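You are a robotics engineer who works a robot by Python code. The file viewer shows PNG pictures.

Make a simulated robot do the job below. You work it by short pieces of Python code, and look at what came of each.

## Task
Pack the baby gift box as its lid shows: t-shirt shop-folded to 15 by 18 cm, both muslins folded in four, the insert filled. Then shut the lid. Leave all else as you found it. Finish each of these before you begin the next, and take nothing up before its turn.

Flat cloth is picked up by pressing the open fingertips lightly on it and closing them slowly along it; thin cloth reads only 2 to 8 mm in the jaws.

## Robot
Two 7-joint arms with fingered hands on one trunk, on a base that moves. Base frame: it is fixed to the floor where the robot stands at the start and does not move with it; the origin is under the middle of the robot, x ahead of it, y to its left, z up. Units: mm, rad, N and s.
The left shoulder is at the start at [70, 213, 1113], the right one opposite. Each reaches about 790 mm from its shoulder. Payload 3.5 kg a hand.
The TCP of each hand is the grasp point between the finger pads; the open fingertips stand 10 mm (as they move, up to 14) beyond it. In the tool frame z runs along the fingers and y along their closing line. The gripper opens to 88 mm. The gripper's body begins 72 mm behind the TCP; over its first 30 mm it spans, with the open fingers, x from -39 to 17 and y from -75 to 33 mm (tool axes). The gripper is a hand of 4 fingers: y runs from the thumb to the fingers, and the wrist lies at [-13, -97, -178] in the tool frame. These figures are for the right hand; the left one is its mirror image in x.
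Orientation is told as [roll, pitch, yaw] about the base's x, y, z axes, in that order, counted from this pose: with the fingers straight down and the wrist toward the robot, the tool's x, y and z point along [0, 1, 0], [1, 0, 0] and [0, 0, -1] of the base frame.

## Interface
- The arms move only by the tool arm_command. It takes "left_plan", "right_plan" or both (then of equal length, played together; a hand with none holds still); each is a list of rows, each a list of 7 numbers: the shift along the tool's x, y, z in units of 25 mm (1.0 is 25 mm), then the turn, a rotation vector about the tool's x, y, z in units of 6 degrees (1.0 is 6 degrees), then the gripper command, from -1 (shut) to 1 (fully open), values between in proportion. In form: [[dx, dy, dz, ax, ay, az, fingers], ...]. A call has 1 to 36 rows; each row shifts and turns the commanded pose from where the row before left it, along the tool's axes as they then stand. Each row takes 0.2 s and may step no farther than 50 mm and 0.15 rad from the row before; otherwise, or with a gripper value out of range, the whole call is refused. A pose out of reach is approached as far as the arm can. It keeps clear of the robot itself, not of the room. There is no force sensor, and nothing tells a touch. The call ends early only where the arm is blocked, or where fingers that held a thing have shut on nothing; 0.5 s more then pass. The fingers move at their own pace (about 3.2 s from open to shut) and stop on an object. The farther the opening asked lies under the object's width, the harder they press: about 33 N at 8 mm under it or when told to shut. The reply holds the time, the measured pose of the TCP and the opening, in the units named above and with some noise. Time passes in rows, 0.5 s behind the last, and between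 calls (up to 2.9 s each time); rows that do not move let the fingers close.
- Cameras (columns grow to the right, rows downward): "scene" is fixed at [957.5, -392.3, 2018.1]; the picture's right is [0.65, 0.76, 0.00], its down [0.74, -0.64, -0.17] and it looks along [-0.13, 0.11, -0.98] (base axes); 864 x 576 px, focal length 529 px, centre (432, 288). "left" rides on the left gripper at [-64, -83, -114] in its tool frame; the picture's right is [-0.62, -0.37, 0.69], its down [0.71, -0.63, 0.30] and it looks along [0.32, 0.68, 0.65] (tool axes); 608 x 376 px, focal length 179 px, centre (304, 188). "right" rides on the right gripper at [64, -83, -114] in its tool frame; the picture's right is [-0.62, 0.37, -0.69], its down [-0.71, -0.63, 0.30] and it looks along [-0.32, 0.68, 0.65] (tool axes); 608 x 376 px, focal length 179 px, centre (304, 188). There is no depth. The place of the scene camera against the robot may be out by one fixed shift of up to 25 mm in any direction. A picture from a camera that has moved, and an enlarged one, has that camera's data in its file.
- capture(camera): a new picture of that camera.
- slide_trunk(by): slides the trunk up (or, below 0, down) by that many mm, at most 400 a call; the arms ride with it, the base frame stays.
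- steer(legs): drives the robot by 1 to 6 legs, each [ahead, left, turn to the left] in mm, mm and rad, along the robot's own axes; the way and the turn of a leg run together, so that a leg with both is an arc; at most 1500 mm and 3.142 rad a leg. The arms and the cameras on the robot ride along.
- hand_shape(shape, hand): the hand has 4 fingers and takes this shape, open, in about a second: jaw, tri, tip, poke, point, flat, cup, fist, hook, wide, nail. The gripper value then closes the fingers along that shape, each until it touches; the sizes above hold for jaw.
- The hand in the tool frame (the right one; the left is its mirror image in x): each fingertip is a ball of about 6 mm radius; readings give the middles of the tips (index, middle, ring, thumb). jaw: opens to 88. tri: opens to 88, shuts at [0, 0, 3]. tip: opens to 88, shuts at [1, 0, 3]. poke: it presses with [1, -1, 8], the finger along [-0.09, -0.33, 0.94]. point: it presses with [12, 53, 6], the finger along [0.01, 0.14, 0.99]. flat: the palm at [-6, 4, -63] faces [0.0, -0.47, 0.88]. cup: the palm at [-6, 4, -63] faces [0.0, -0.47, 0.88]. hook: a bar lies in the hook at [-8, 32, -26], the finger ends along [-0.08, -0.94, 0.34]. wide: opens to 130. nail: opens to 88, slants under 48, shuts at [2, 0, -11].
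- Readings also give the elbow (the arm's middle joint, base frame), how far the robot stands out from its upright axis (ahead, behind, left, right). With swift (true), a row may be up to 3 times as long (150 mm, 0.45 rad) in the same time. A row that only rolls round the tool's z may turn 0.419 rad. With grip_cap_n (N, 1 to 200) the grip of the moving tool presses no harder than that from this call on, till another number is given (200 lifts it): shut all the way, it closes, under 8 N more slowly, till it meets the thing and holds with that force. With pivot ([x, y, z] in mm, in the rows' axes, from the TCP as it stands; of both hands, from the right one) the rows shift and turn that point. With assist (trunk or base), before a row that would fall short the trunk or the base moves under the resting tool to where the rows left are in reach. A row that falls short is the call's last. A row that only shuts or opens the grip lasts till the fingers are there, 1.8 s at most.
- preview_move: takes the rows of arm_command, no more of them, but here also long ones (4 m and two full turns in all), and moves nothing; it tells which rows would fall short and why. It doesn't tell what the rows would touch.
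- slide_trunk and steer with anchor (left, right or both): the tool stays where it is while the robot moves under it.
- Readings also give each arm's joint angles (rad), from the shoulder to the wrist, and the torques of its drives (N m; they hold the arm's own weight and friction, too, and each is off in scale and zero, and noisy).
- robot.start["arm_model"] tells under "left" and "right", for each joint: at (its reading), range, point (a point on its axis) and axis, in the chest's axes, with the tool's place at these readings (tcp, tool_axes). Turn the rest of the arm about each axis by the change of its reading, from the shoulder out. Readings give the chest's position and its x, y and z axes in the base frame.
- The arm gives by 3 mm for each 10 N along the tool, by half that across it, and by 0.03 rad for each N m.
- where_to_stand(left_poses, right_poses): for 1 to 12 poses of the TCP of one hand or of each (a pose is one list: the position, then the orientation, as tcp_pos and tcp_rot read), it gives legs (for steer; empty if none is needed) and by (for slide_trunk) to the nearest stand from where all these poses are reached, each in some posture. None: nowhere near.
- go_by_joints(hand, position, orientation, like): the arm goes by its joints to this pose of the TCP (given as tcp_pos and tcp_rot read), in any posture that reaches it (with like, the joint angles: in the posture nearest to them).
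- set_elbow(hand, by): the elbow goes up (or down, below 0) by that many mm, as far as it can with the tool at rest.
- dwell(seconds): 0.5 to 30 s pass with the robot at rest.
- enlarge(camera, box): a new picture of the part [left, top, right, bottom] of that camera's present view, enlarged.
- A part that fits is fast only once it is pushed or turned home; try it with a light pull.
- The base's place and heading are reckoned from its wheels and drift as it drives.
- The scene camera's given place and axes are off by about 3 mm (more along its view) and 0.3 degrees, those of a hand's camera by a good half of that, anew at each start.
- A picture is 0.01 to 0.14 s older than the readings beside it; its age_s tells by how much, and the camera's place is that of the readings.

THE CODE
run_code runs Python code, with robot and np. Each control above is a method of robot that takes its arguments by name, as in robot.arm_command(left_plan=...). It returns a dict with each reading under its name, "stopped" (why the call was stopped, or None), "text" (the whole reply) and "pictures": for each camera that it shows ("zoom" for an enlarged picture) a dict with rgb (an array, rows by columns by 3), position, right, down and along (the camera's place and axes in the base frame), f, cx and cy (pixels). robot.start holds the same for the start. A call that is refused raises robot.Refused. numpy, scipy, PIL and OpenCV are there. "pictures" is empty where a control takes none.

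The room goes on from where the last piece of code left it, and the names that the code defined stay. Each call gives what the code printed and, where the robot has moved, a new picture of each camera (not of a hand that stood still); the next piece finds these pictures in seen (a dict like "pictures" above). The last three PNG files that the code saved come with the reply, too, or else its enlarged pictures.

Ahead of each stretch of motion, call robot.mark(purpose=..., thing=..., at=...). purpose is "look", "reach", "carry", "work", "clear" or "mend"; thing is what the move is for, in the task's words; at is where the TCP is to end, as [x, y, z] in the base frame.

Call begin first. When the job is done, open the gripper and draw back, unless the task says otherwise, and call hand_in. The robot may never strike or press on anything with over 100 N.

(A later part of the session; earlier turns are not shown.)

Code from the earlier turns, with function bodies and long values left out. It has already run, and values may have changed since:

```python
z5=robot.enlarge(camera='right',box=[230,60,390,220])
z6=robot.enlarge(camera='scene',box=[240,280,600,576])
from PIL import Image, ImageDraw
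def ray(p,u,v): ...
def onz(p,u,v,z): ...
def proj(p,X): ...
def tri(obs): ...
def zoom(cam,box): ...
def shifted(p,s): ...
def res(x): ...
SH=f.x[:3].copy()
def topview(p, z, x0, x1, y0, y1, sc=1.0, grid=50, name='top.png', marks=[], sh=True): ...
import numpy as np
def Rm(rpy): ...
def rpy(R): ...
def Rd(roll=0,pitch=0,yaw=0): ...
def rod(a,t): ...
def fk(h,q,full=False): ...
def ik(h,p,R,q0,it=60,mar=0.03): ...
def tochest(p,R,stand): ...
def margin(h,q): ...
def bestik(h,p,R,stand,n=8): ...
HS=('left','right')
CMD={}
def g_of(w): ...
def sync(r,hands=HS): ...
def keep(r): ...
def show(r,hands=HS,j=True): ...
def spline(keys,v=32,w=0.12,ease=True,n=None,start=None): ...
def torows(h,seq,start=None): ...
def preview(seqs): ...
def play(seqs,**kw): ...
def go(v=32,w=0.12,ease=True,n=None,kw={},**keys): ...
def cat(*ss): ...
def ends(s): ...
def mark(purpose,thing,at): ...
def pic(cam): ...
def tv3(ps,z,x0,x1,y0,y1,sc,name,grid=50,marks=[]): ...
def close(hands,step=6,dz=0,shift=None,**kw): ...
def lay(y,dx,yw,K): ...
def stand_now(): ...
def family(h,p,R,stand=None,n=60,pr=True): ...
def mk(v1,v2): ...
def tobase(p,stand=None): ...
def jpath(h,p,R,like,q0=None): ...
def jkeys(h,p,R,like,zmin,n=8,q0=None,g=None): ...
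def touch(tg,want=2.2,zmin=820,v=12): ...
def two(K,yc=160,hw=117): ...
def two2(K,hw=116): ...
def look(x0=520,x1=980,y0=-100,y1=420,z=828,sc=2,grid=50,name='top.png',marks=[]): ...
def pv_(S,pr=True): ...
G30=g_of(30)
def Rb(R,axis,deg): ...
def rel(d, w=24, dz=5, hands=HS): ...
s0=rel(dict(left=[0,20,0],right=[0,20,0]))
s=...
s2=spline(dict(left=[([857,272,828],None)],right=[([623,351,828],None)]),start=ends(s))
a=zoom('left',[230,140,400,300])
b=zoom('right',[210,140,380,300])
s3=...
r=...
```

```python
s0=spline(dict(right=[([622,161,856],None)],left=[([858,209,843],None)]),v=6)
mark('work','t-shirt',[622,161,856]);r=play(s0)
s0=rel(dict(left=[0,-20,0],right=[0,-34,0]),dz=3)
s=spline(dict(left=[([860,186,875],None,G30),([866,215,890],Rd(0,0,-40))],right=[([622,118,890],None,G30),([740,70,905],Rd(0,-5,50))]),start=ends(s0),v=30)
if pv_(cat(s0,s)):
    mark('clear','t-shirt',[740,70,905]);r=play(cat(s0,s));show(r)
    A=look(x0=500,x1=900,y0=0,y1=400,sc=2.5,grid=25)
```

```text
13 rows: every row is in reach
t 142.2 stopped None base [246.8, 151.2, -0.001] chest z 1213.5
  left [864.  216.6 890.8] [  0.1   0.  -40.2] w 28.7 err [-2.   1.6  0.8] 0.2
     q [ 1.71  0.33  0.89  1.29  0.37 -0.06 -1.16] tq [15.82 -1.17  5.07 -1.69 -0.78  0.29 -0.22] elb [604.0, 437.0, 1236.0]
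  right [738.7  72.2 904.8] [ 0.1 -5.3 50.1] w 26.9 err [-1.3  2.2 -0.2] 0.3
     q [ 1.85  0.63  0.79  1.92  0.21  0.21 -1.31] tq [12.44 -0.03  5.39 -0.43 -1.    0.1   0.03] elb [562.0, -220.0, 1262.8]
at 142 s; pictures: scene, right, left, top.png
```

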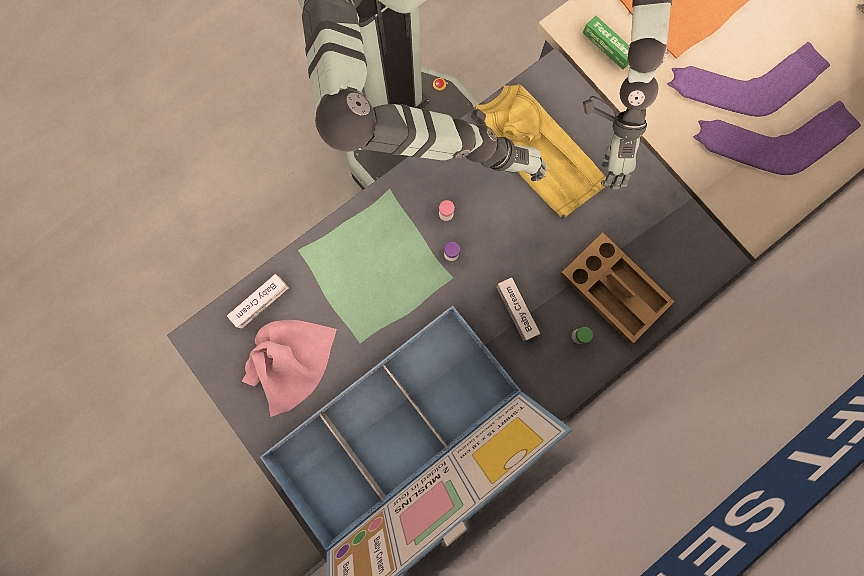

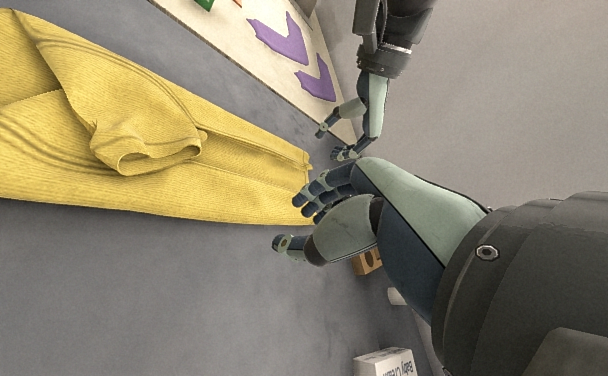

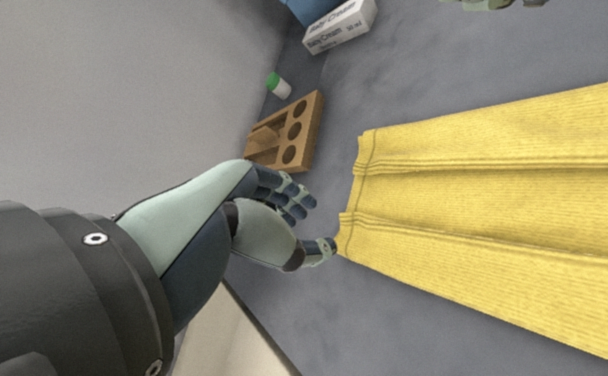

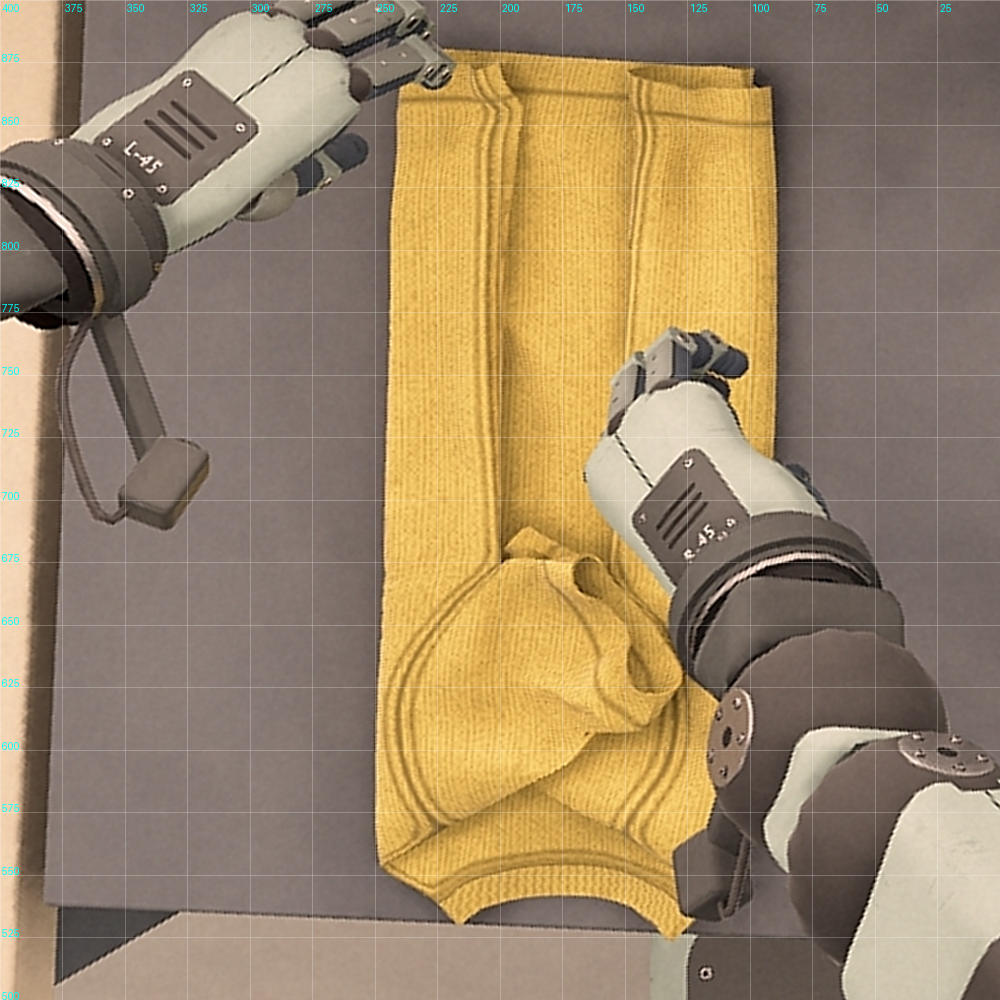

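```python
poses=[('left',[868,222,830],Rd(0,0,-28)),('right',[868,115,830],Rd(0,0,28)),('left',[553,228,850],Rd(0,-15,-28)),('right',[553,118,850],Rd(0,-15,28)),('left',[505,228,812],Rd(0,-40,-28)),('right',[505,118,812],Rd(0,-40,28)),('right',[540,118,1040],Rd(0,0,28))]
for st in [(247,151,0,1213),(190,170,0,1213),(160,170,0,1213),(160,170,0,1170),(120,170,0,1213)]:
    print(st,np.array([bestik(h,p,R,st,12)[0] for h,p,R in poses]))
Z6=shifted(z6['pictures']['zoom'],SH);Z5=z5['pictures']['zoom']
for n,a_,b_ in [('front-left rim',(496,51),(139,136)),('back-left rim',(630,218),(216,103)),('div1 near',(362,165),(221,232)),('div1 far',(484,325),(268,185)),('div2 near',(241,259),(275,298)),('div2 far',(364,426),(312,247)),('lid tl',(727,291),(308,14)),('tab',(523,482),(392,117))]:
    print(n,tri([(Z6,*a_),(Z5,*b_)]))
for n,uv in [('fr',(121,345)),('br',(251,523)),('fl',(496,51)),('bl',(630,218))]: print(n,onz(Z6,*uv,892).round(1))
```

```text
(247, 151, 0, 1213) [ 0.68  0.67  0.08  0.12  0.12  0.05 -0.46]
(190, 170, 0, 1213) [ 0.39  0.41  0.23  0.24  0.19  0.19 -0.14]
(160, 170, 0, 1213) [-0.15 -0.14  0.3   0.3   0.17  0.09  0.08]
(160, 170, 0, 1170) [-0.02  0.16  0.18  0.18  0.18  0.18  0.1 ]
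(120, 170, 0, 1213) [-0.52 -0.52  0.4   0.4   0.2   0.37  0.24]
front-left rim (array([ 863.4, -244.6,  887.6]), array([1.3, 1.3]))
back-left rim (array([1095.4, -259.3,  884.8]), array([3.2, 3.2]))
div1 near (array([ 862. , -440.5,  885.9]), array([1.6, 1.6]))
div1 far (array([1077.2, -449.9,  873.4]), array([0.1, 0.1]))
div2 near (array([ 854.2, -599.7,  886.2]), array([1.7, 1.7]))
div2 far (array([1072.2, -616.4,  866.4]), array([1.7, 1.7]))
lid tl (array([1167.8, -260.5, 1106.4]), array([0.8, 0.8]))
tab (array([1161.5, -492.2, 1137. ]), array([1., 1.]))
fr [ 840.5 -751.1  892. ]
br [1066.5 -757.6  892. ]
fl [ 863.9 -246.5  892. ]
bl [1094.4 -257.   892. ]
at 142 s; pictures: none, as the robot has not moved
```

```python
def drive(ahead,left,turn=0,**kw):
    r=keep(robot.steer(legs=[[ahead,left,turn]],**kw));sync(r);show(r,j=False)
    if r['stopped']:print(r['text'][:500])
    return r
mark('reach','t-shirt',[868,220,864]);r=drive(-55,18)
s=spline(dict(left=[([845,228,885],Rd(0,0,-32),G30),([869,221,864],Rd(0,0,-28))],right=[([800,105,895],Rd(0,0,35),G30),([864,113,864],Rd(0,0,24))]),v=30)
s2=spline(dict(left=[([869,221,828],None)],right=[([864,113,828],None)]),start=ends(s))
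def hf(K): return dict(left=[([x+2.5,221+(868-x)*0.03,z],Rd(0,p,-28)) for x,z,p in K],right=[([x-2.5,113+(868-x)*0.03,z],Rd(0,p,24)) for x,z,p in K])
s3=spline(hf([(850,885,0),(790,945,-4),(705,970,-8),(620,945,-12),(570,890,-15),(553,852,-15)]),start=ends(s2))
if pv_(cat(s,s2,s3)):
    r=play(s);show(r)
    tv3([(pic('left'),False),(pic('right'),False)],834,780,920,50,290,4,'cmp.png',grid=20)
```

```text
t 143.8 stopped None base [197.2, 167.6, 0.0] chest z 1213.5
  left [810.9 233.6 890.3] [  0.1   0.  -40.2] w 28.7 err [0. 0. 0.] 0.0
  right [684.6  90.1 904.4] [ 0.  -5.  50.1] w 26.9 err [0. 0. 0.] 0.0
26 rows: every row is in reach
t 146.6 stopped None base [197.4, 167.6, 0.0] chest z 1213.5
  left [869.4 220.5 864.4] [  0.    0.2 -28. ] w 28.7 err [ 0.4 -0.5  0.4] 0.2
     q [ 1.56  0.1   0.89  0.83  0.42 -0.13 -1.03] tq [16.74 -0.57  3.69 -2.57 -0.79  0.25 -0.26] elb [560.1, 387.1, 1191.8]
  right [863.6 112.2 864.5] [ 0.2 -0.1 23.9] w 26.9 err [-0.4 -0.8  0.5] 0.3
     q [ 1.59  0.1   0.85  0.91  0.42 -0.07 -0.92] tq [16.91  0.64  3.82 -2.56 -0.8   0.25  0.06] elb [559.0, -54.8, 1201.1]
at 147 s; pictures: scene, right, left, cmp.png
```

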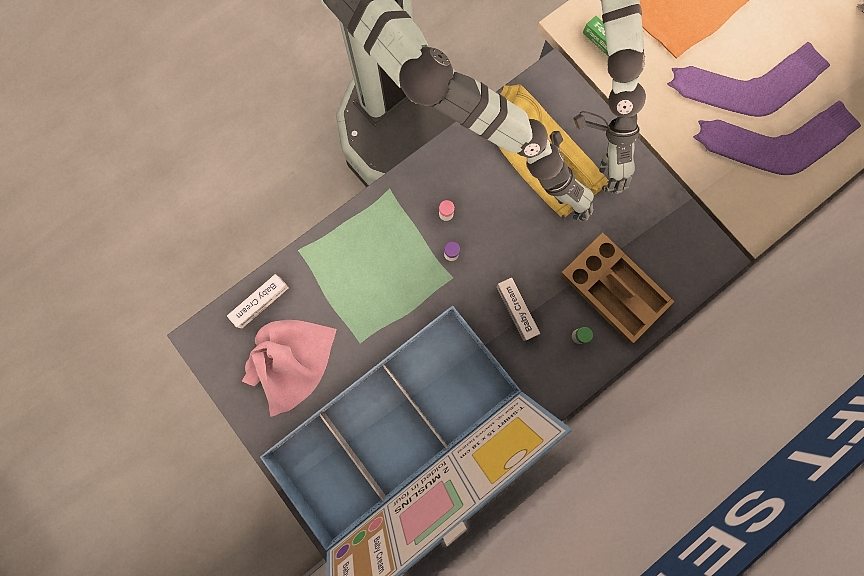

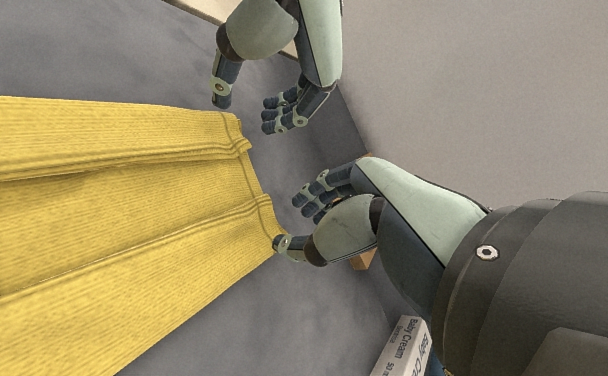

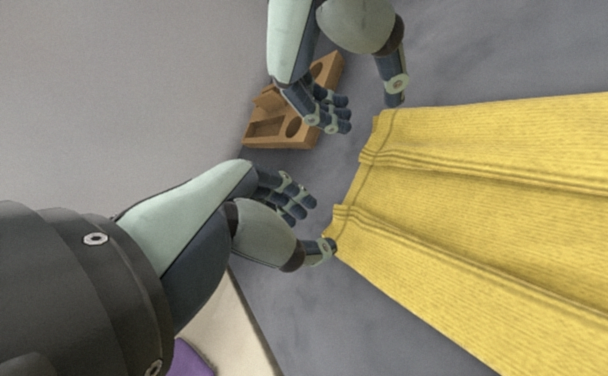

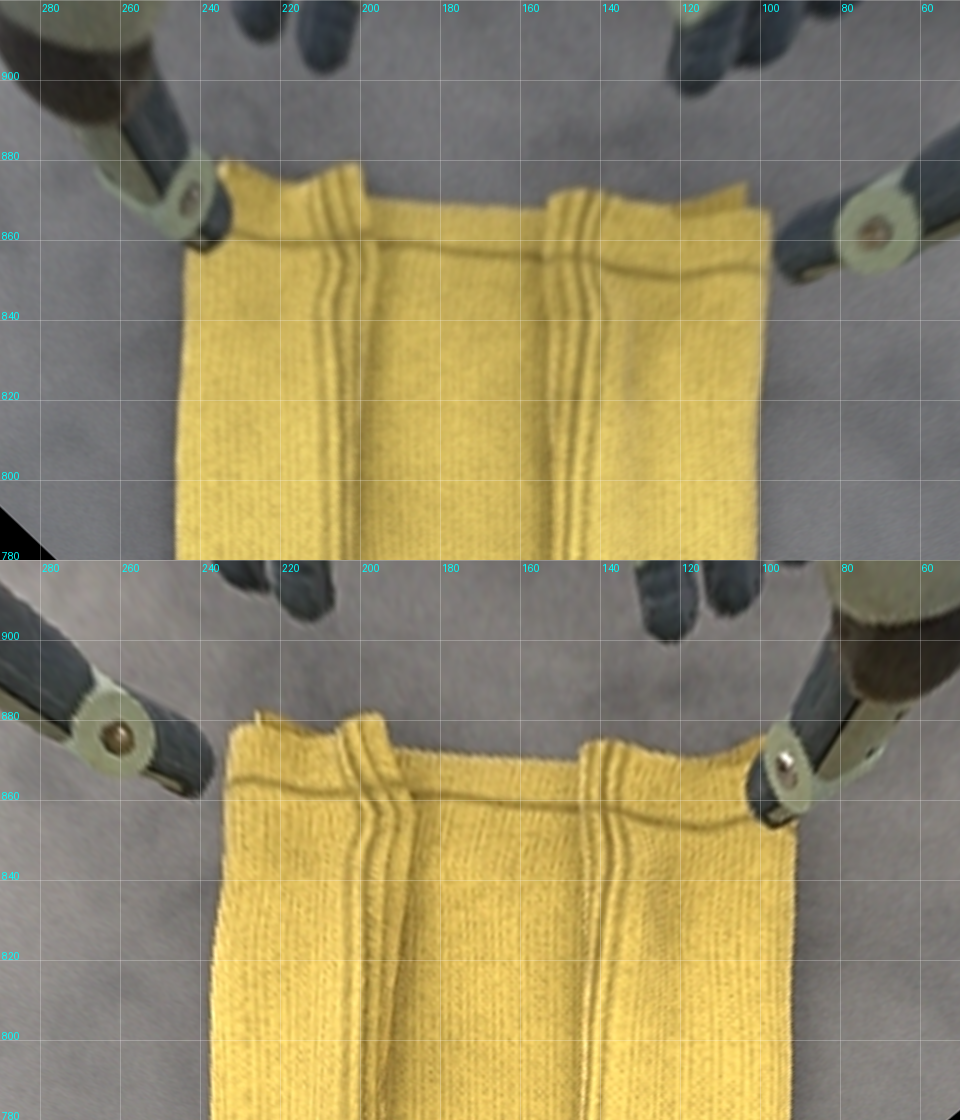

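```python
mark('reach','t-shirt',[868,217,828])
r=touch(dict(left=([868.5,217.5,828],Rd(0,2,-28)),right=([864.5,117,828],Rd(0,2,24))),want=2.8);show(r,j=False)
r=close(HS);show(r,j=False)
a=zoom('left',[230,100,420,300]);b=zoom('right',[190,100,380,300])
```

```text
press {'left': np.float64(3.4), 'right': np.float64(4.1)}
t 148.1 stopped None base [197.4, 167.5, 0.0] chest z 1213.6
  left [870.2 217.2 831.4] [  0.3   1.9 -28. ] w 29.2 err [ 1.7 -0.3  3.4] 0.3
  right [865.2 116.6 832.1] [ 0.   1.8 24. ] w 27.6 err [ 0.7 -0.4  4.1] 0.2
t 150.8 stopped None base [197.4, 167.5, 0.0] chest z 1213.4
  left [869.5 217.2 830.5] [  0.2   1.9 -28. ] w 4.7 err [ 1.  -0.3  2.5] 0.3
  right [865.1 116.7 830.3] [ 0.   1.7 24. ] w 5.5 err [ 0.6 -0.3  2.3] 0.3
at 152 s; pictures: scene, right, left, 219_zoom.png, 220_zoom.png
```

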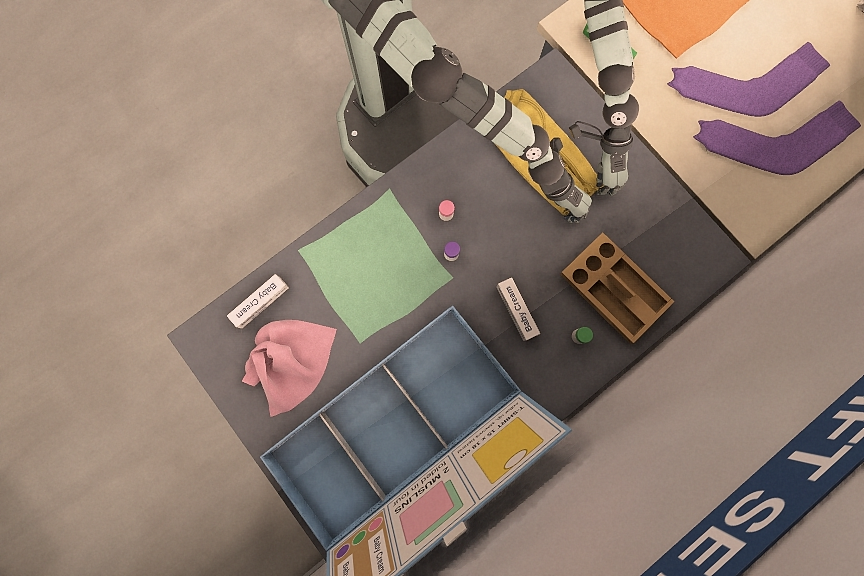

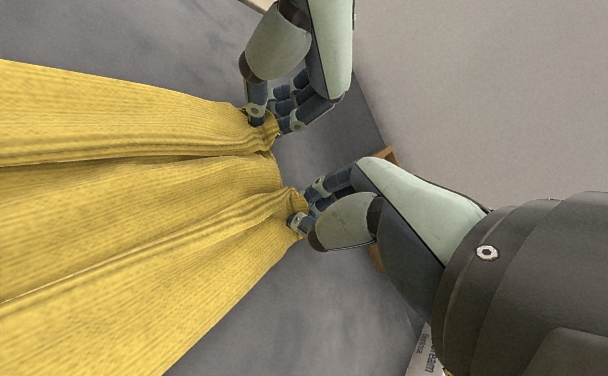

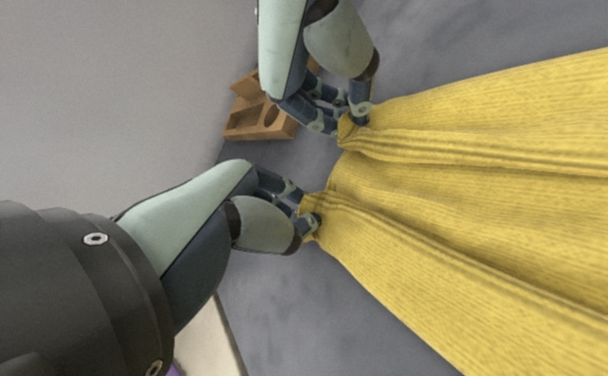

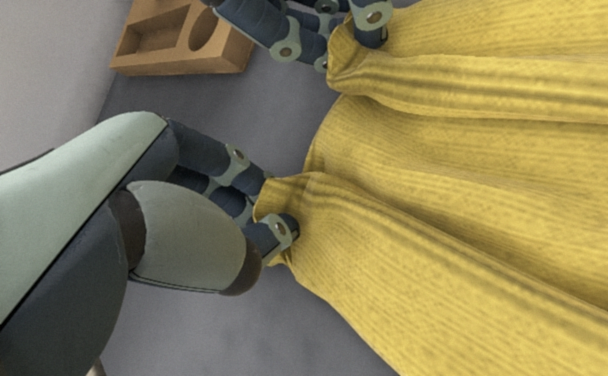

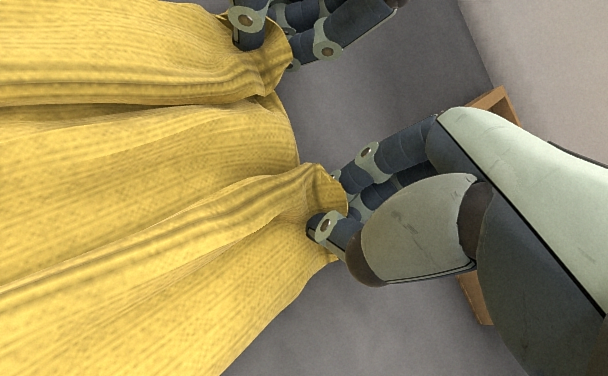

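```python
A=look(x0=500,x1=900,y0=0,y1=400,sc=2.5,grid=25)
```

```text
at 153 s; pictures: top.png
```

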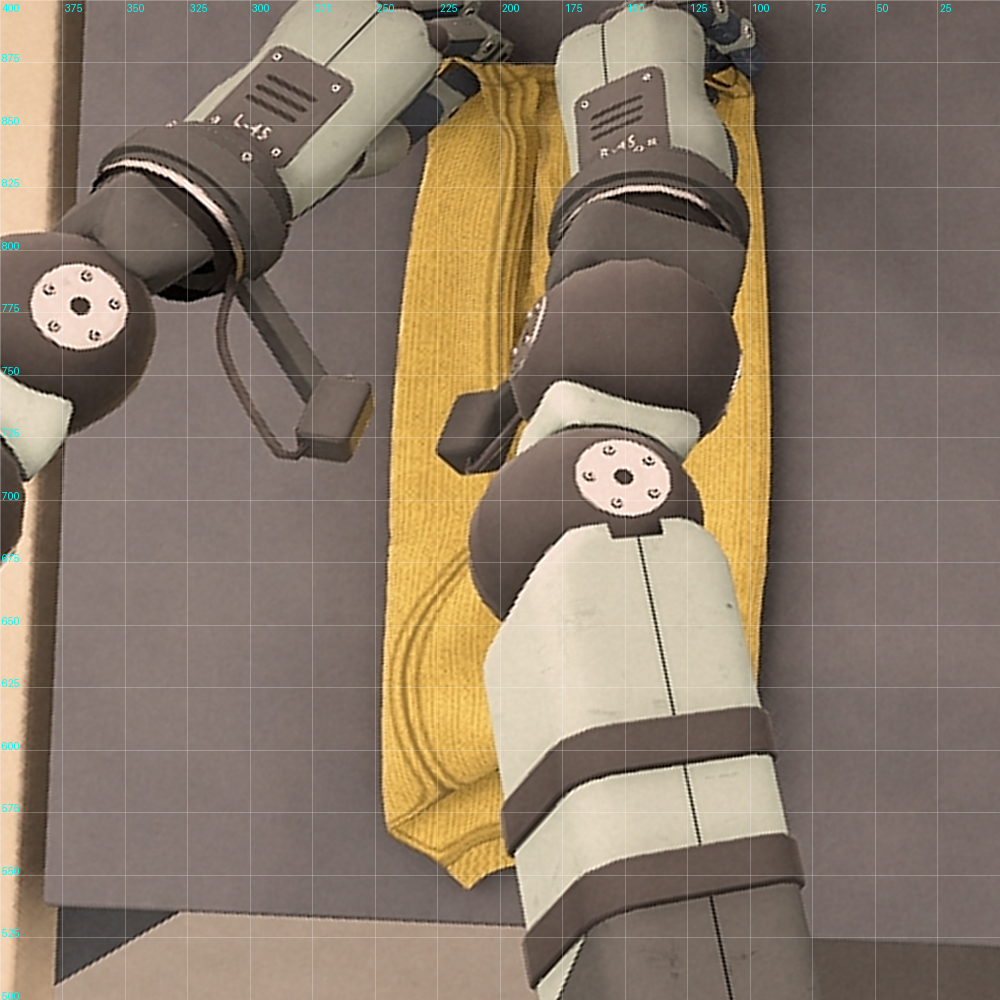

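```python
def hf(K): return dict(left=[([x+2.5,225+(868-x)*0.015,z],Rd(0,p,-28)) for x,z,p in K],right=[([x-2.5,110+(868-x)*0.015,z],Rd(0,p,24)) for x,z,p in K])
s3=spline(hf([(856,880,0),(800,935,-4),(722,958,-8),(645,938,-12),(598,893,-15)]),v=20)
if pv_(s3):
    mark('work','t-shirt',[600,229,893]);r=play(s3);show(r);A=look(x0=460,x1=860,y0=0,y1=400,sc=2.5,grid=25)
```

```text
20 rows: every row is in reach
t 157.7 stopped None base [197.4, 167.5, 0.0] chest z 1212.4
  left [600.3 229.9 893.4] [ -0.1 -14.9 -27.9] w 1.7 err [-0.2  0.8  0.4] 0.2
     q [ 1.62  0.69  0.78  2.33 -0.1   1.05 -1.36] tq [ 9.6  -0.75  4.34  1.93 -0.87  0.25 -0.29] elb [507.0, 551.0, 1203.0]
  right [594.7 113.4 893.2] [ -0.1 -14.8  24.1] w 3.9 err [-0.8 -0.6  0.2] 0.3
     q [ 1.73  0.5   0.7   2.34  0.06  1.16 -0.99] tq [10.86 -0.15  3.9   1.4  -0.73  0.29  0.  ] elb [529.9, -171.8, 1231.8]
at 158 s; pictures: scene, right, left, top.png
```

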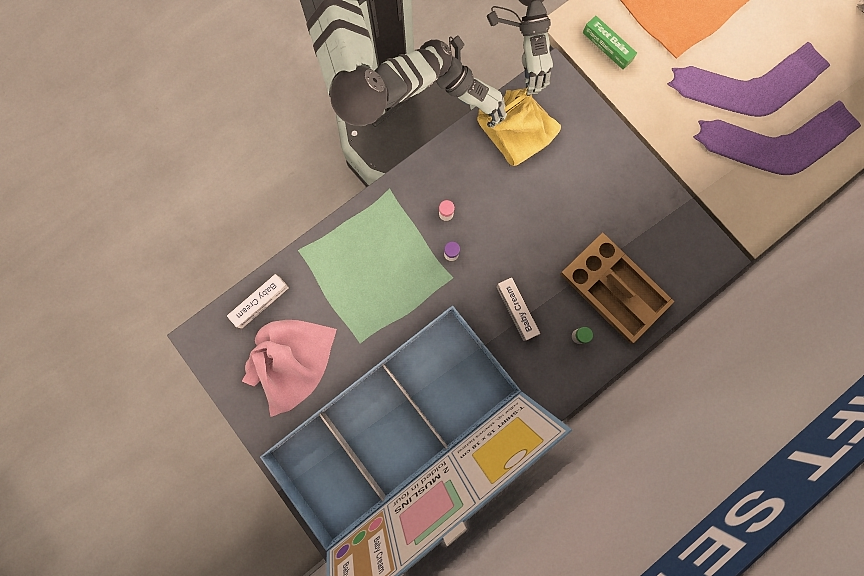

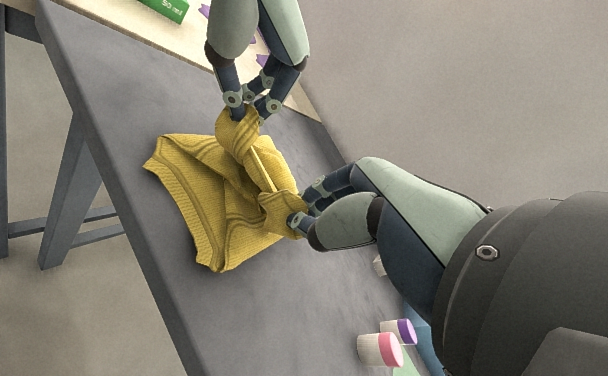

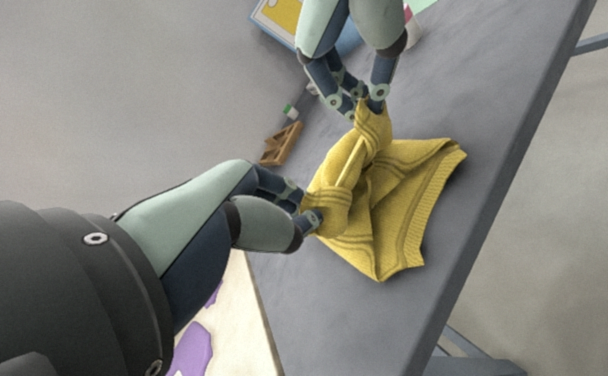

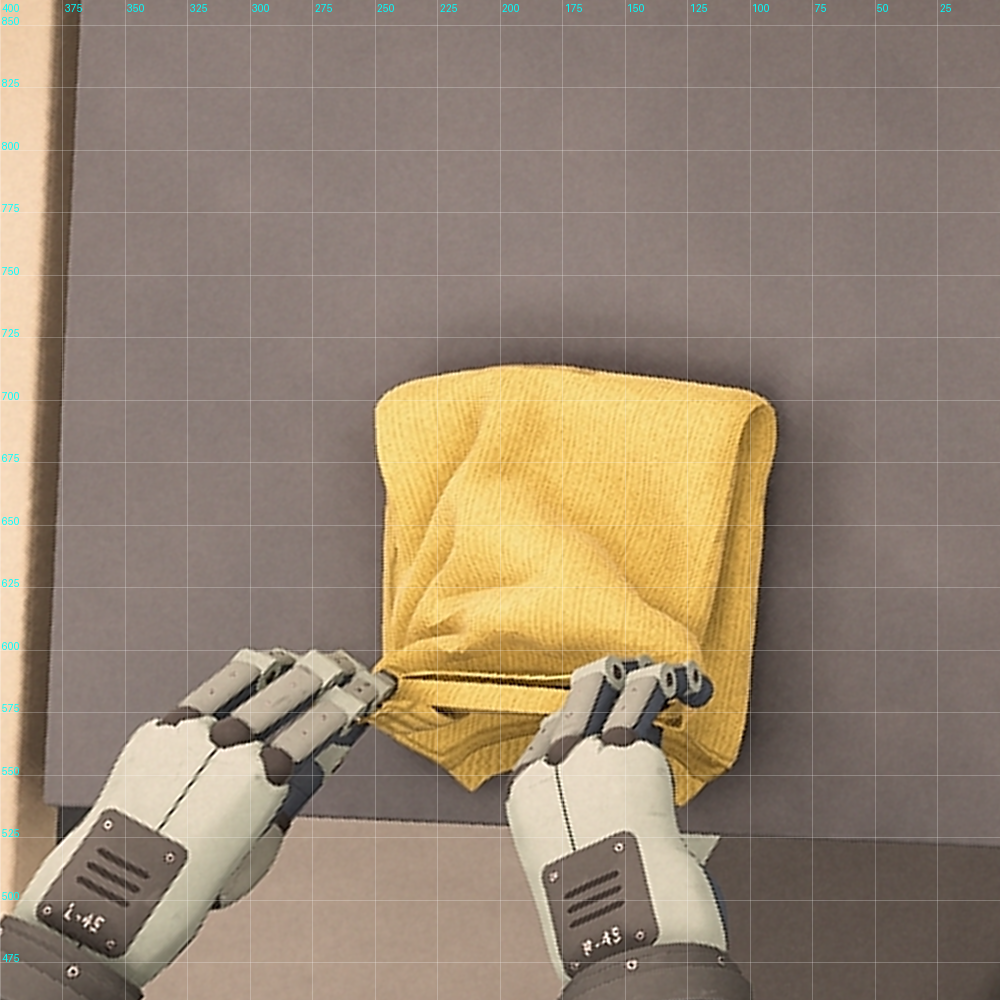

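```python
s3=spline(dict(left=[([586,227,872],Rd(0,-15,-28)),([580,226,851],Rd(0,-15,-28))],right=[([581,116,872],Rd(0,-15,24)),([575,117,851],Rd(0,-15,24))]),v=12)
mark('work','t-shirt',[580,226,851]);r=play(s3)
s0=rel(dict(left=[-24,10,0],right=[-24,-9,0]),w=28,dz=2)
mark('clear','t-shirt',[556,236,853]);r=play(s0);show(r);A=look(x0=460,x1=800,y0=20,y1=340,sc=3,grid=25,z=838)
```

```text
t 163.9 stopped None base [197.4, 167.5, 0.0] chest z 1210.2
  left [556.7 236.1 853.5] [  0.  -14.7 -27.9] w 25.7 err [0.7 0.1 0.5] 0.3
     q [ 1.35  0.62  0.58  2.34 -0.99  1.07 -2.14] tq [ 7.66 -0.71  3.26  3.19 -0.8  -0.27 -0.3 ] elb [503.2, 538.9, 1131.1]
  right [551.2 106.9 853.3] [ -0.1 -14.9  23.8] w 25.7 err [ 0.2 -1.1  0.3] 0.3
     q [ 1.84 -0.16  0.38  2.36  0.4   1.38  0.04] tq [10.28  1.24  1.61  1.64  0.    0.55  0.  ] elb [549.1, 10.9, 1263.0]
at 164 s; pictures: scene, right, left, top.png
```

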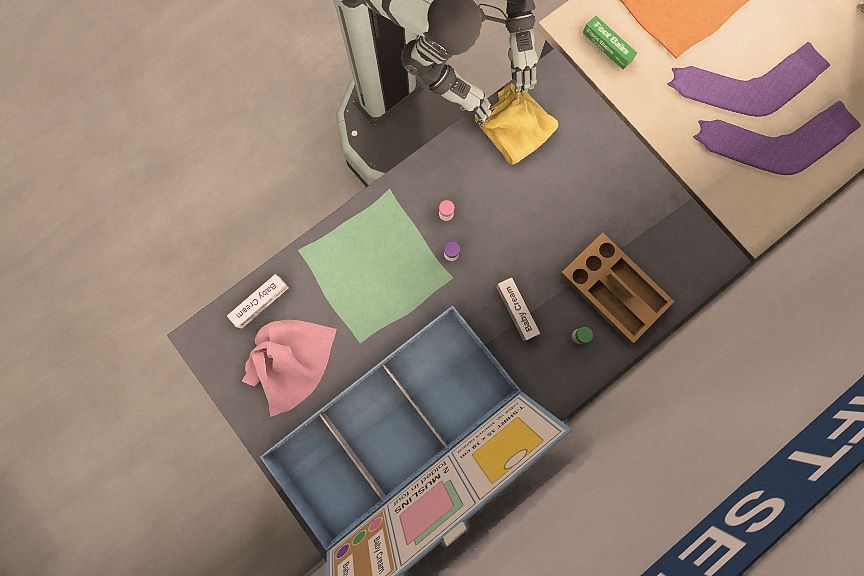

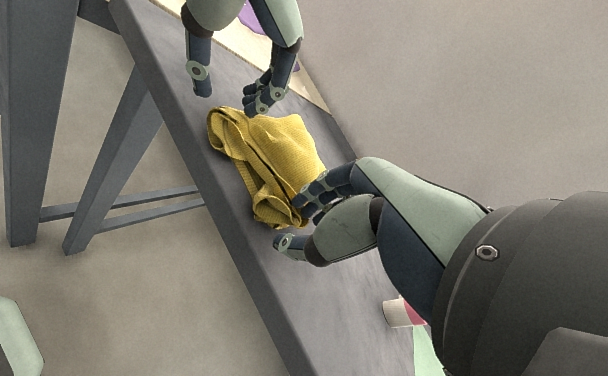

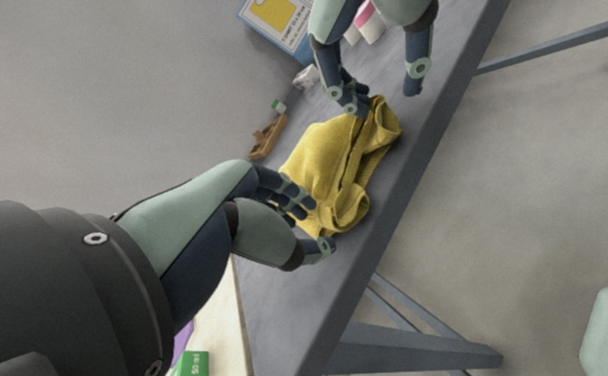

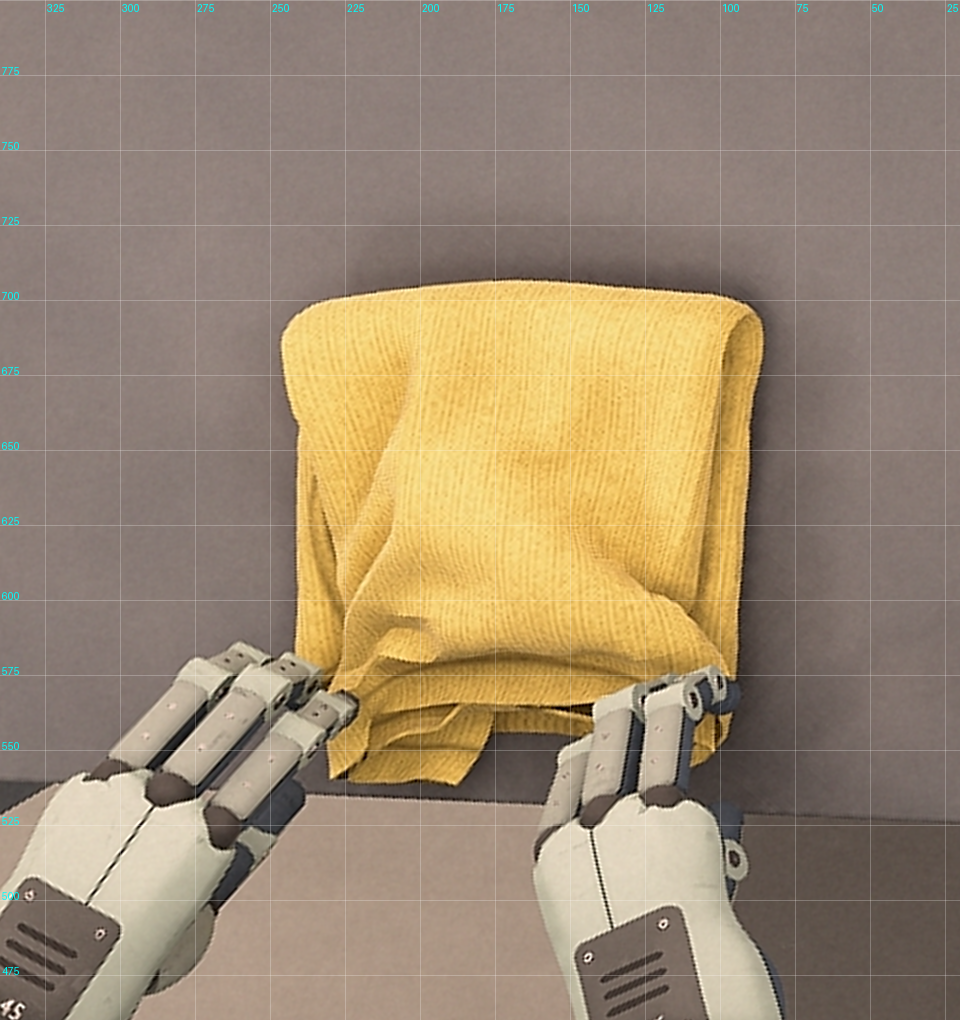

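```python
a=zoom('left',[260,90,430,260]);b=zoom('right',[180,85,350,255]);c=zoom('scene',[470,75,566,171])
```

```text
at 164 s; pictures: 231_zoom.png, 232_zoom.png, 233_zoom.png
```

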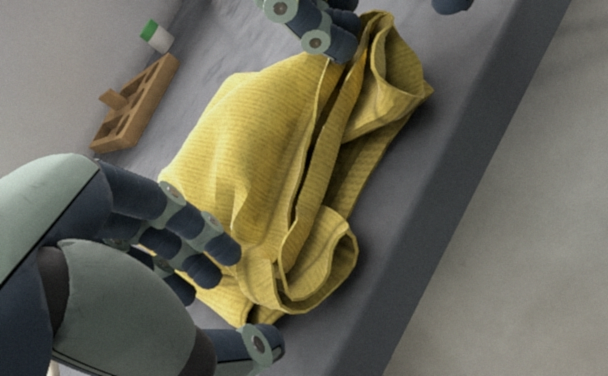

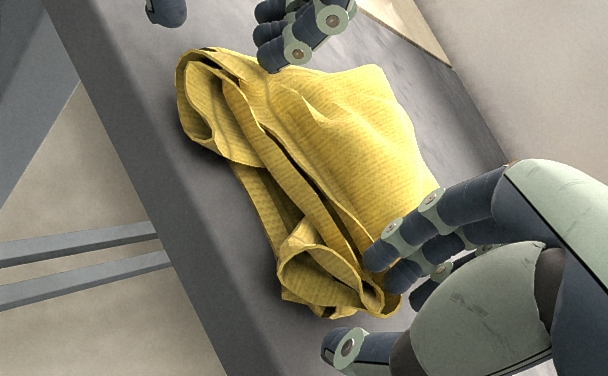

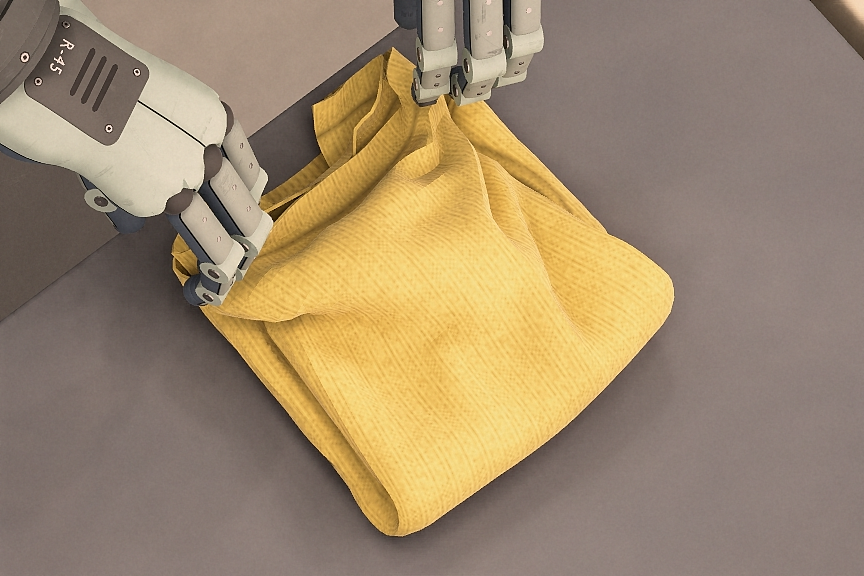

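```python
def at_tips(h,pf,R,w):
    # TCP pose that puts the index/middle tips' centre at pf with opening w
    return (np.array(pf,float)-R@np.array([-2 if h=='right' else 2,w/2+6,3.0]),R,g_of(w))
RL,RR=Rd(0,-38,-24),Rd(0,-38,20)
def grip_plan(zp=828.5):
    s=spline(dict(left=[at_tips('left',[566,226,872],Rd(0,-22,-27),45),at_tips('left',[572,219,872],RL,80),at_tips('left',[580,217,850],RL,88)],
                  right=[at_tips('right',[562,113,872],Rd(0,-22,23),45),at_tips('right',[568,119,872],RR,80),at_tips('right',[576,119,850],RR,88)]),v=12,w=0.06)
    s1=spline(dict(left=[at_tips('left',[580,217,zp],RL,88)],right=[at_tips('right',[576,119,zp],RR,88)]),v=10,start=ends(s))
    s2=spline(dict(left=[at_tips('left',[534,219,zp],RL,50)],right=[at_tips('right',[530,121,zp],RR,50)]),n=9,ease=False,start=ends(s1))
    s3=spline(dict(left=[at_tips('left',[533,219,zp+1],RL,0)],right=[at_tips('right',[529,121,zp+1],RR,0)]),n=10,ease=False,start=ends(s2))
    return s,s1,s2,s3
s,s1,s2,s3=grip_plan();print([len(x['left']) for x in (s,s1,s2,s3)]);pv_(cat(s,s1,s2,s3))
for x in (s1,s2,s3): print(ends(x)['left'][0].round(),ends(x)['right'][0].round())
family('right',*ends(s2)['right'][:2]);
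```

```text
[11, 4, 9, 10]
34 rows: right hand would fall short: row 8, 20 (row 8: joint 6 at its end (1 is at the shoulder); short by 4.0 mm and 0.035 rad; another posture of the arm reaches the last pose; with assist the robot looks for a place from which the rows are in reach)
[542. 232. 800.] [537. 107. 800.]
[509. 228. 812.] [505. 114. 812.]
[526. 220. 828.] [522. 121. 828.]
    0.01 [-0.05  0.66  1.65  2.08 -1.13  0.19 -2.99] [  57. -371. -249.]
    0.04 [ 0.25  0.63  1.24  2.05 -1.42  0.29 -2.93] [ 122. -365. -247.]
at 164 s; pictures: scene
```

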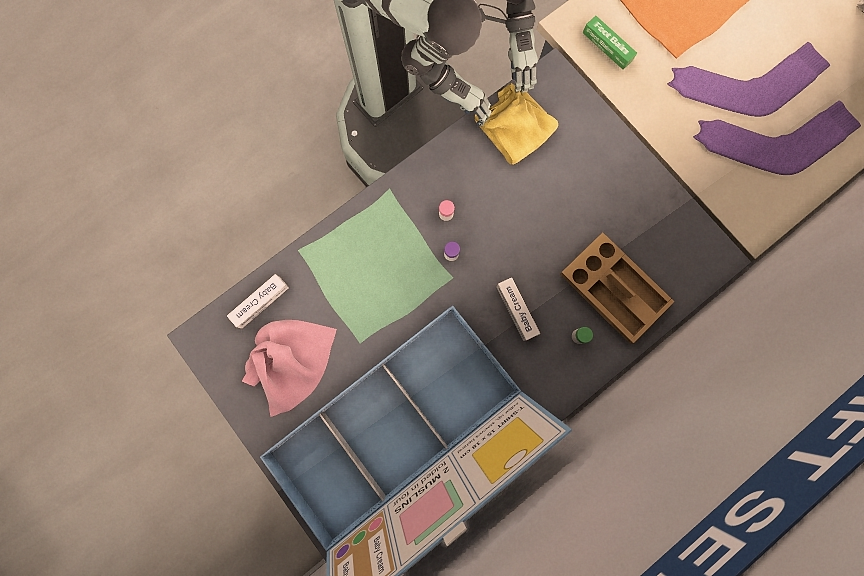

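```python
for st in [(100,168,0,1213),(60,168,0,1213),(100,168,0,1150)]:
    print(st)
    for p,R in [ends(s2)['right'][:2],CMD['right']]:
        print(' ',p.round());family('right',p,R,stand=st,n=50)
```

```text
(100, 168, 0, 1213)
  [505. 114. 812.]
    0.06 [-0.19  0.49  2.27  1.96 -0.55  0.26 -2.95] [  36. -331. -269.]
    0.27 [ 0.27  0.65  1.62  1.92 -1.    0.4  -2.73] [ 136. -367. -242.]
    0.01 [ 0.76  0.53  0.91  1.86 -1.45  0.63 -2.54] [ 239. -342. -203.]
    0.08 [1.25 0.07 0.64 1.88 1.35 1.93 0.56] [ 341. -216. -113.]
    0.18 [ 1.39 -0.08  0.41  1.94  0.88  1.83  0.35] [ 351. -178.  -77.]
    0.2 [ 1.47 -0.2   0.23  1.97  0.43  1.79  0.14] [ 351. -145.  -55.]
    0.08 [ 1.5  -0.32  0.07  1.98  0.05  1.78 -0.05] [ 344. -117.  -47.]
  [551. 108. 853.]
    0.43 [ 0.43  0.7   2.12  2.08  0.15  0.97 -2.12] [ 182. -384. -212.]
    0.43 [ 0.87  0.79  1.6   2.08  0.06  0.96 -1.8 ] [ 242. -402. -145.]
    0.43 [ 1.28  0.73  1.11  2.08 -0.03  0.96 -1.5 ] [ 292. -388.  -78.]
    0.43 [ 1.57  0.56  0.75  2.08 -0.1   0.96 -1.24] [ 327. -352.  -21.]
    0.42 [ 1.89  0.02  0.24  2.08 -0.25  1.   -0.62] [ 356. -211.   67.]
    0.06 [ 1.96 -0.34  0.01  2.08 -0.29  1.04 -0.22] [ 335. -112.   79.]
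(60, 168, 0, 1213)
  [505. 114. 812.]
    0.11 [-0.11  0.44  2.35  1.88 -0.44  0.29 -2.9 ] [  58. -318. -276.]
    0.36 [ 0.31  0.63  1.73  1.85 -0.85  0.42 -2.64] [ 149. -362. -241.]
    0.29 [ 0.72  0.6   1.14  1.8  -1.17  0.59 -2.44] [ 228. -356. -202.]
    0.02 [ 0.99  0.43  0.69  1.75 -1.45  0.79 -2.28] [ 286. -319. -168.]
    0.01 [ 1.33 -0.08  0.49  1.75  1.46  1.78  0.86] [ 346. -173.  -93.]
    0.18 [ 1.49 -0.22  0.26  1.86  0.75  1.68  0.44] [ 350. -140.  -51.]
    0.1 [ 1.54 -0.3   0.11  1.89  0.28  1.66  0.14] [ 347. -122.  -37.]
    0.01 [ 1.54 -0.39 -0.08  1.89 -0.28  1.66 -0.2 ] [ 340. -101.  -36.]
  [551. 108. 853.]
    0.57 [ 0.69  0.71  1.94  1.94  0.25  0.88 -1.88] [ 229. -384. -178.]
    0.57 [ 1.02  0.74  1.53  1.95  0.18  0.86 -1.63] [ 268. -390. -124.]
    0.56 [ 1.5   0.6   0.91  1.95  0.04  0.84 -1.23] [ 323. -358.  -34.]
    0.57 [ 1.79  0.28  0.47  1.95 -0.11  0.85 -0.84] [ 353. -281.   39.]
    0.08 [ 1.95 -0.32 -0.02  1.94 -0.3   0.91 -0.2 ] [ 338. -118.   78.]
(100, 168, 0, 1150)
  [505. 114. 812.]
    0.04 [ 0.03  0.64  2.    2.18 -0.81  0.49 -2.96] [  88. -366. -252.]
    0.15 [ 0.45  0.7   1.46  2.16 -1.16  0.57 -2.86] [ 170. -379. -221.]
    0.04 [ 0.74  0.63  1.08  2.13 -1.43  0.65 -2.79] [ 227. -366. -195.]
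    0.1 [1.36 0.24 0.82 2.14 1.33 1.91 0.33] [ 349. -261.  -78.]
    0.16 [1.54 0.08 0.58 2.17 0.92 1.84 0.21] [ 362. -220.  -33.]
    0.21 [ 1.67 -0.14  0.32  2.2   0.39  1.8   0.04] [ 360. -162.    3.]
    0.04 [ 1.73 -0.36  0.08  2.2  -0.13  1.79 -0.14] [ 343. -104.   15.]
  [551. 108. 853.]
    0.07 [ 0.42  0.57  2.49  2.2   0.84  1.1  -1.73] [ 193. -357. -225.]
    0.31 [ 0.82  0.77  1.99  2.21  0.69  1.03 -1.43] [ 244. -398. -147.]
    0.3 [ 1.5   0.73  1.18  2.22  0.44  0.97 -1.07] [ 303. -389.  -26.]
    0.29 [ 1.83  0.54  0.77  2.22  0.25  0.94 -0.85] [ 328. -345.   48.]
    0.29 [ 2.14 -0.03  0.25  2.22 -0.13  0.93 -0.41] [ 330. -194.  137.]
    0.01 [ 2.21 -0.39  0.03  2.22 -0.34  0.95 -0.16] [304. -98. 139.]
at 164 s; pictures: none, as the robot has not moved
```

```python
def lift_plan(st):
    return spline(dict(left=[([535,220,860],Rd(0,-28,-27)),([580,220,960],Rd(0,-15,-29)),([660,220,1060],Rd(0,-8,-30))],right=[([531,121,860],Rd(0,-28,23)),([576,121,960],Rd(0,-15,25)),([656,121,1060],Rd(0,-8,26))]),start=st,v=40)
for pit,yl,yr in [(-34,-24,20),(-31,-24,20),(-34,-30,26),(-34,-18,14)]:
    RL,RR=Rd(0,pit,yl),Rd(0,pit,yr);s,s1,s2,s3=grip_plan();print(pit,yl,yr);pv_(cat(s,s1,s2,s3,lift_plan(ends(s3))))
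```

```text
-34 -24 20
42 rows: left hand would fall short: row 32, 33, 34, 35 (row 32: joint 4 at its end (1 is at the shoulder); short by 7.0 mm and 0.017 rad; another posture of the arm reaches the last pose; with assist the robot looks for a place from which the rows are in reach) | right hand would fall short: row 20, 32, 33, 34, 35, 36 (row 20: joint 6 at its end (1 is at the shoulder); short by 5.0 mm and 0.0 rad; another posture of the arm 
-31 -24 20
41 rows: left hand would fall short: row 32, 33, 34, 35 (row 32: joint 4 at its end (1 is at the shoulder); short by 11.0 mm and 0.017 rad; another posture of the arm reaches the last pose; with assist the robot looks for a place from which the rows are in reach) | right hand would fall short: row 32, 33, 34, 35, 36 (row 32: joint 4 at its end (1 is at the shoulder); short by 10.0 mm and 0.017 rad; another posture of the arm 
-34 -30 26
42 rows: left hand would fall short: row 32, 33, 34, 35 (row 32: joint 4 at its end (1 is at the shoulder); short by 7.0 mm and 0.017 rad; another posture of the arm reaches the last pose; with assist the robot looks for a place from which the rows are in reach) | right hand would fall short: row 32, 33, 34, 35, 36 (row 32: joint 4 at its end (1 is at the shoulder); short by 6.0 mm and 0.017 rad; another posture of the arm re
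-34 -18 14
43 rows: left hand would fall short: row 5, 6, 32, 33, 34, 35, 36 (row 5: joint 5, 7 at its end (1 is at the shoulder); short by 5.0 mm and 0.07 rad; another posture of the arm reaches the last pose; with assist the robot looks for a place from which the rows are in reach) | right hand would fall short: row 18, 19, 20, 21, 22, 23, 24, 25, 32, 33, 34, 35, 36 (row 18: joint 6 at its end (1 is at the shoulder); short by 6.0 mm a
at 164 s; pictures: scene
```

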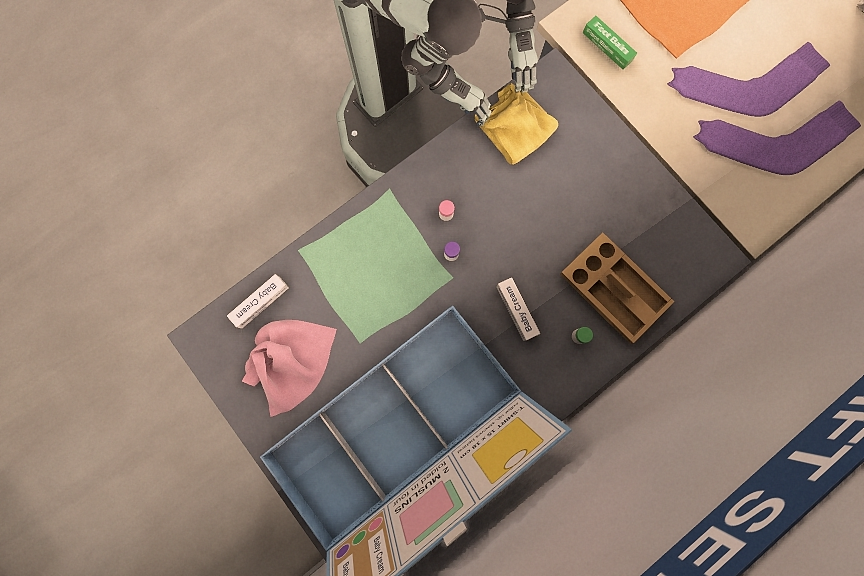

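```python
RL,RR=Rd(0,-34,-30),Rd(0,-34,26);s,s1,s2,s3=grip_plan()
def lift_plan(st):
    return spline(dict(left=[([545,220,860],Rd(0,-28,-30)),([625,220,950],Rd(0,-15,-30)),([710,220,1050],Rd(0,-8,-30))],right=[([541,121,860],Rd(0,-28,26)),([621,121,950],Rd(0,-15,26)),([706,121,1050],Rd(0,-8,26))]),start=st,v=40)
for h in HS: print([ (x[0]+x[1]@np.array([0,-(x[2]+1)*22-6,2])).round().tolist() for x in s[h]+s1[h]])
ok=pv_(cat(s,s1,s2,s3,lift_plan(ends(s3))))
```

```text
[[534.0, 246.0, 848.0], [525.0, 247.0, 852.0], [517.0, 249.0, 851.0], [513.0, 251.0, 847.0], [509.0, 252.0, 839.0], [506.0, 254.0, 830.0], [504.0, 256.0, 820.0], [505.0, 256.0, 810.0], [506.0, 257.0, 800.0], [507.0, 257.0, 795.0], [507.0, 257.0, 790.0], [507.0, 257.0, 784.0], [507.0, 257.0, 779.0], [507.0, 257.0, 773.0]]
[[528.0, 99.0, 848.0], [519.0, 96.0, 852.0], [512.0, 94.0, 851.0], [507.0, 92.0, 847.0], [503.0, 90.0, 839.0], [500.0, 89.0, 830.0], [498.0, 87.0, 820.0], [498.0, 86.0, 810.0], [499.0, 85.0, 800.0], [500.0, 84.0, 795.0], [500.0, 84.0, 790.0], [500.0, 84.0, 784.0], [500.0, 84.0, 779.0], [500.0, 84.0, 773.0]]
42 rows: right hand would fall short: row 32, 33, 34, 35, 36 (row 32: the arm can't take that pose from this posture; short by 29.0 mm and 0.052 rad; another posture of the arm reaches the last pose; with assist the robot looks for a place from which the rows are in reach)
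at 164 s; pictures: scene
```

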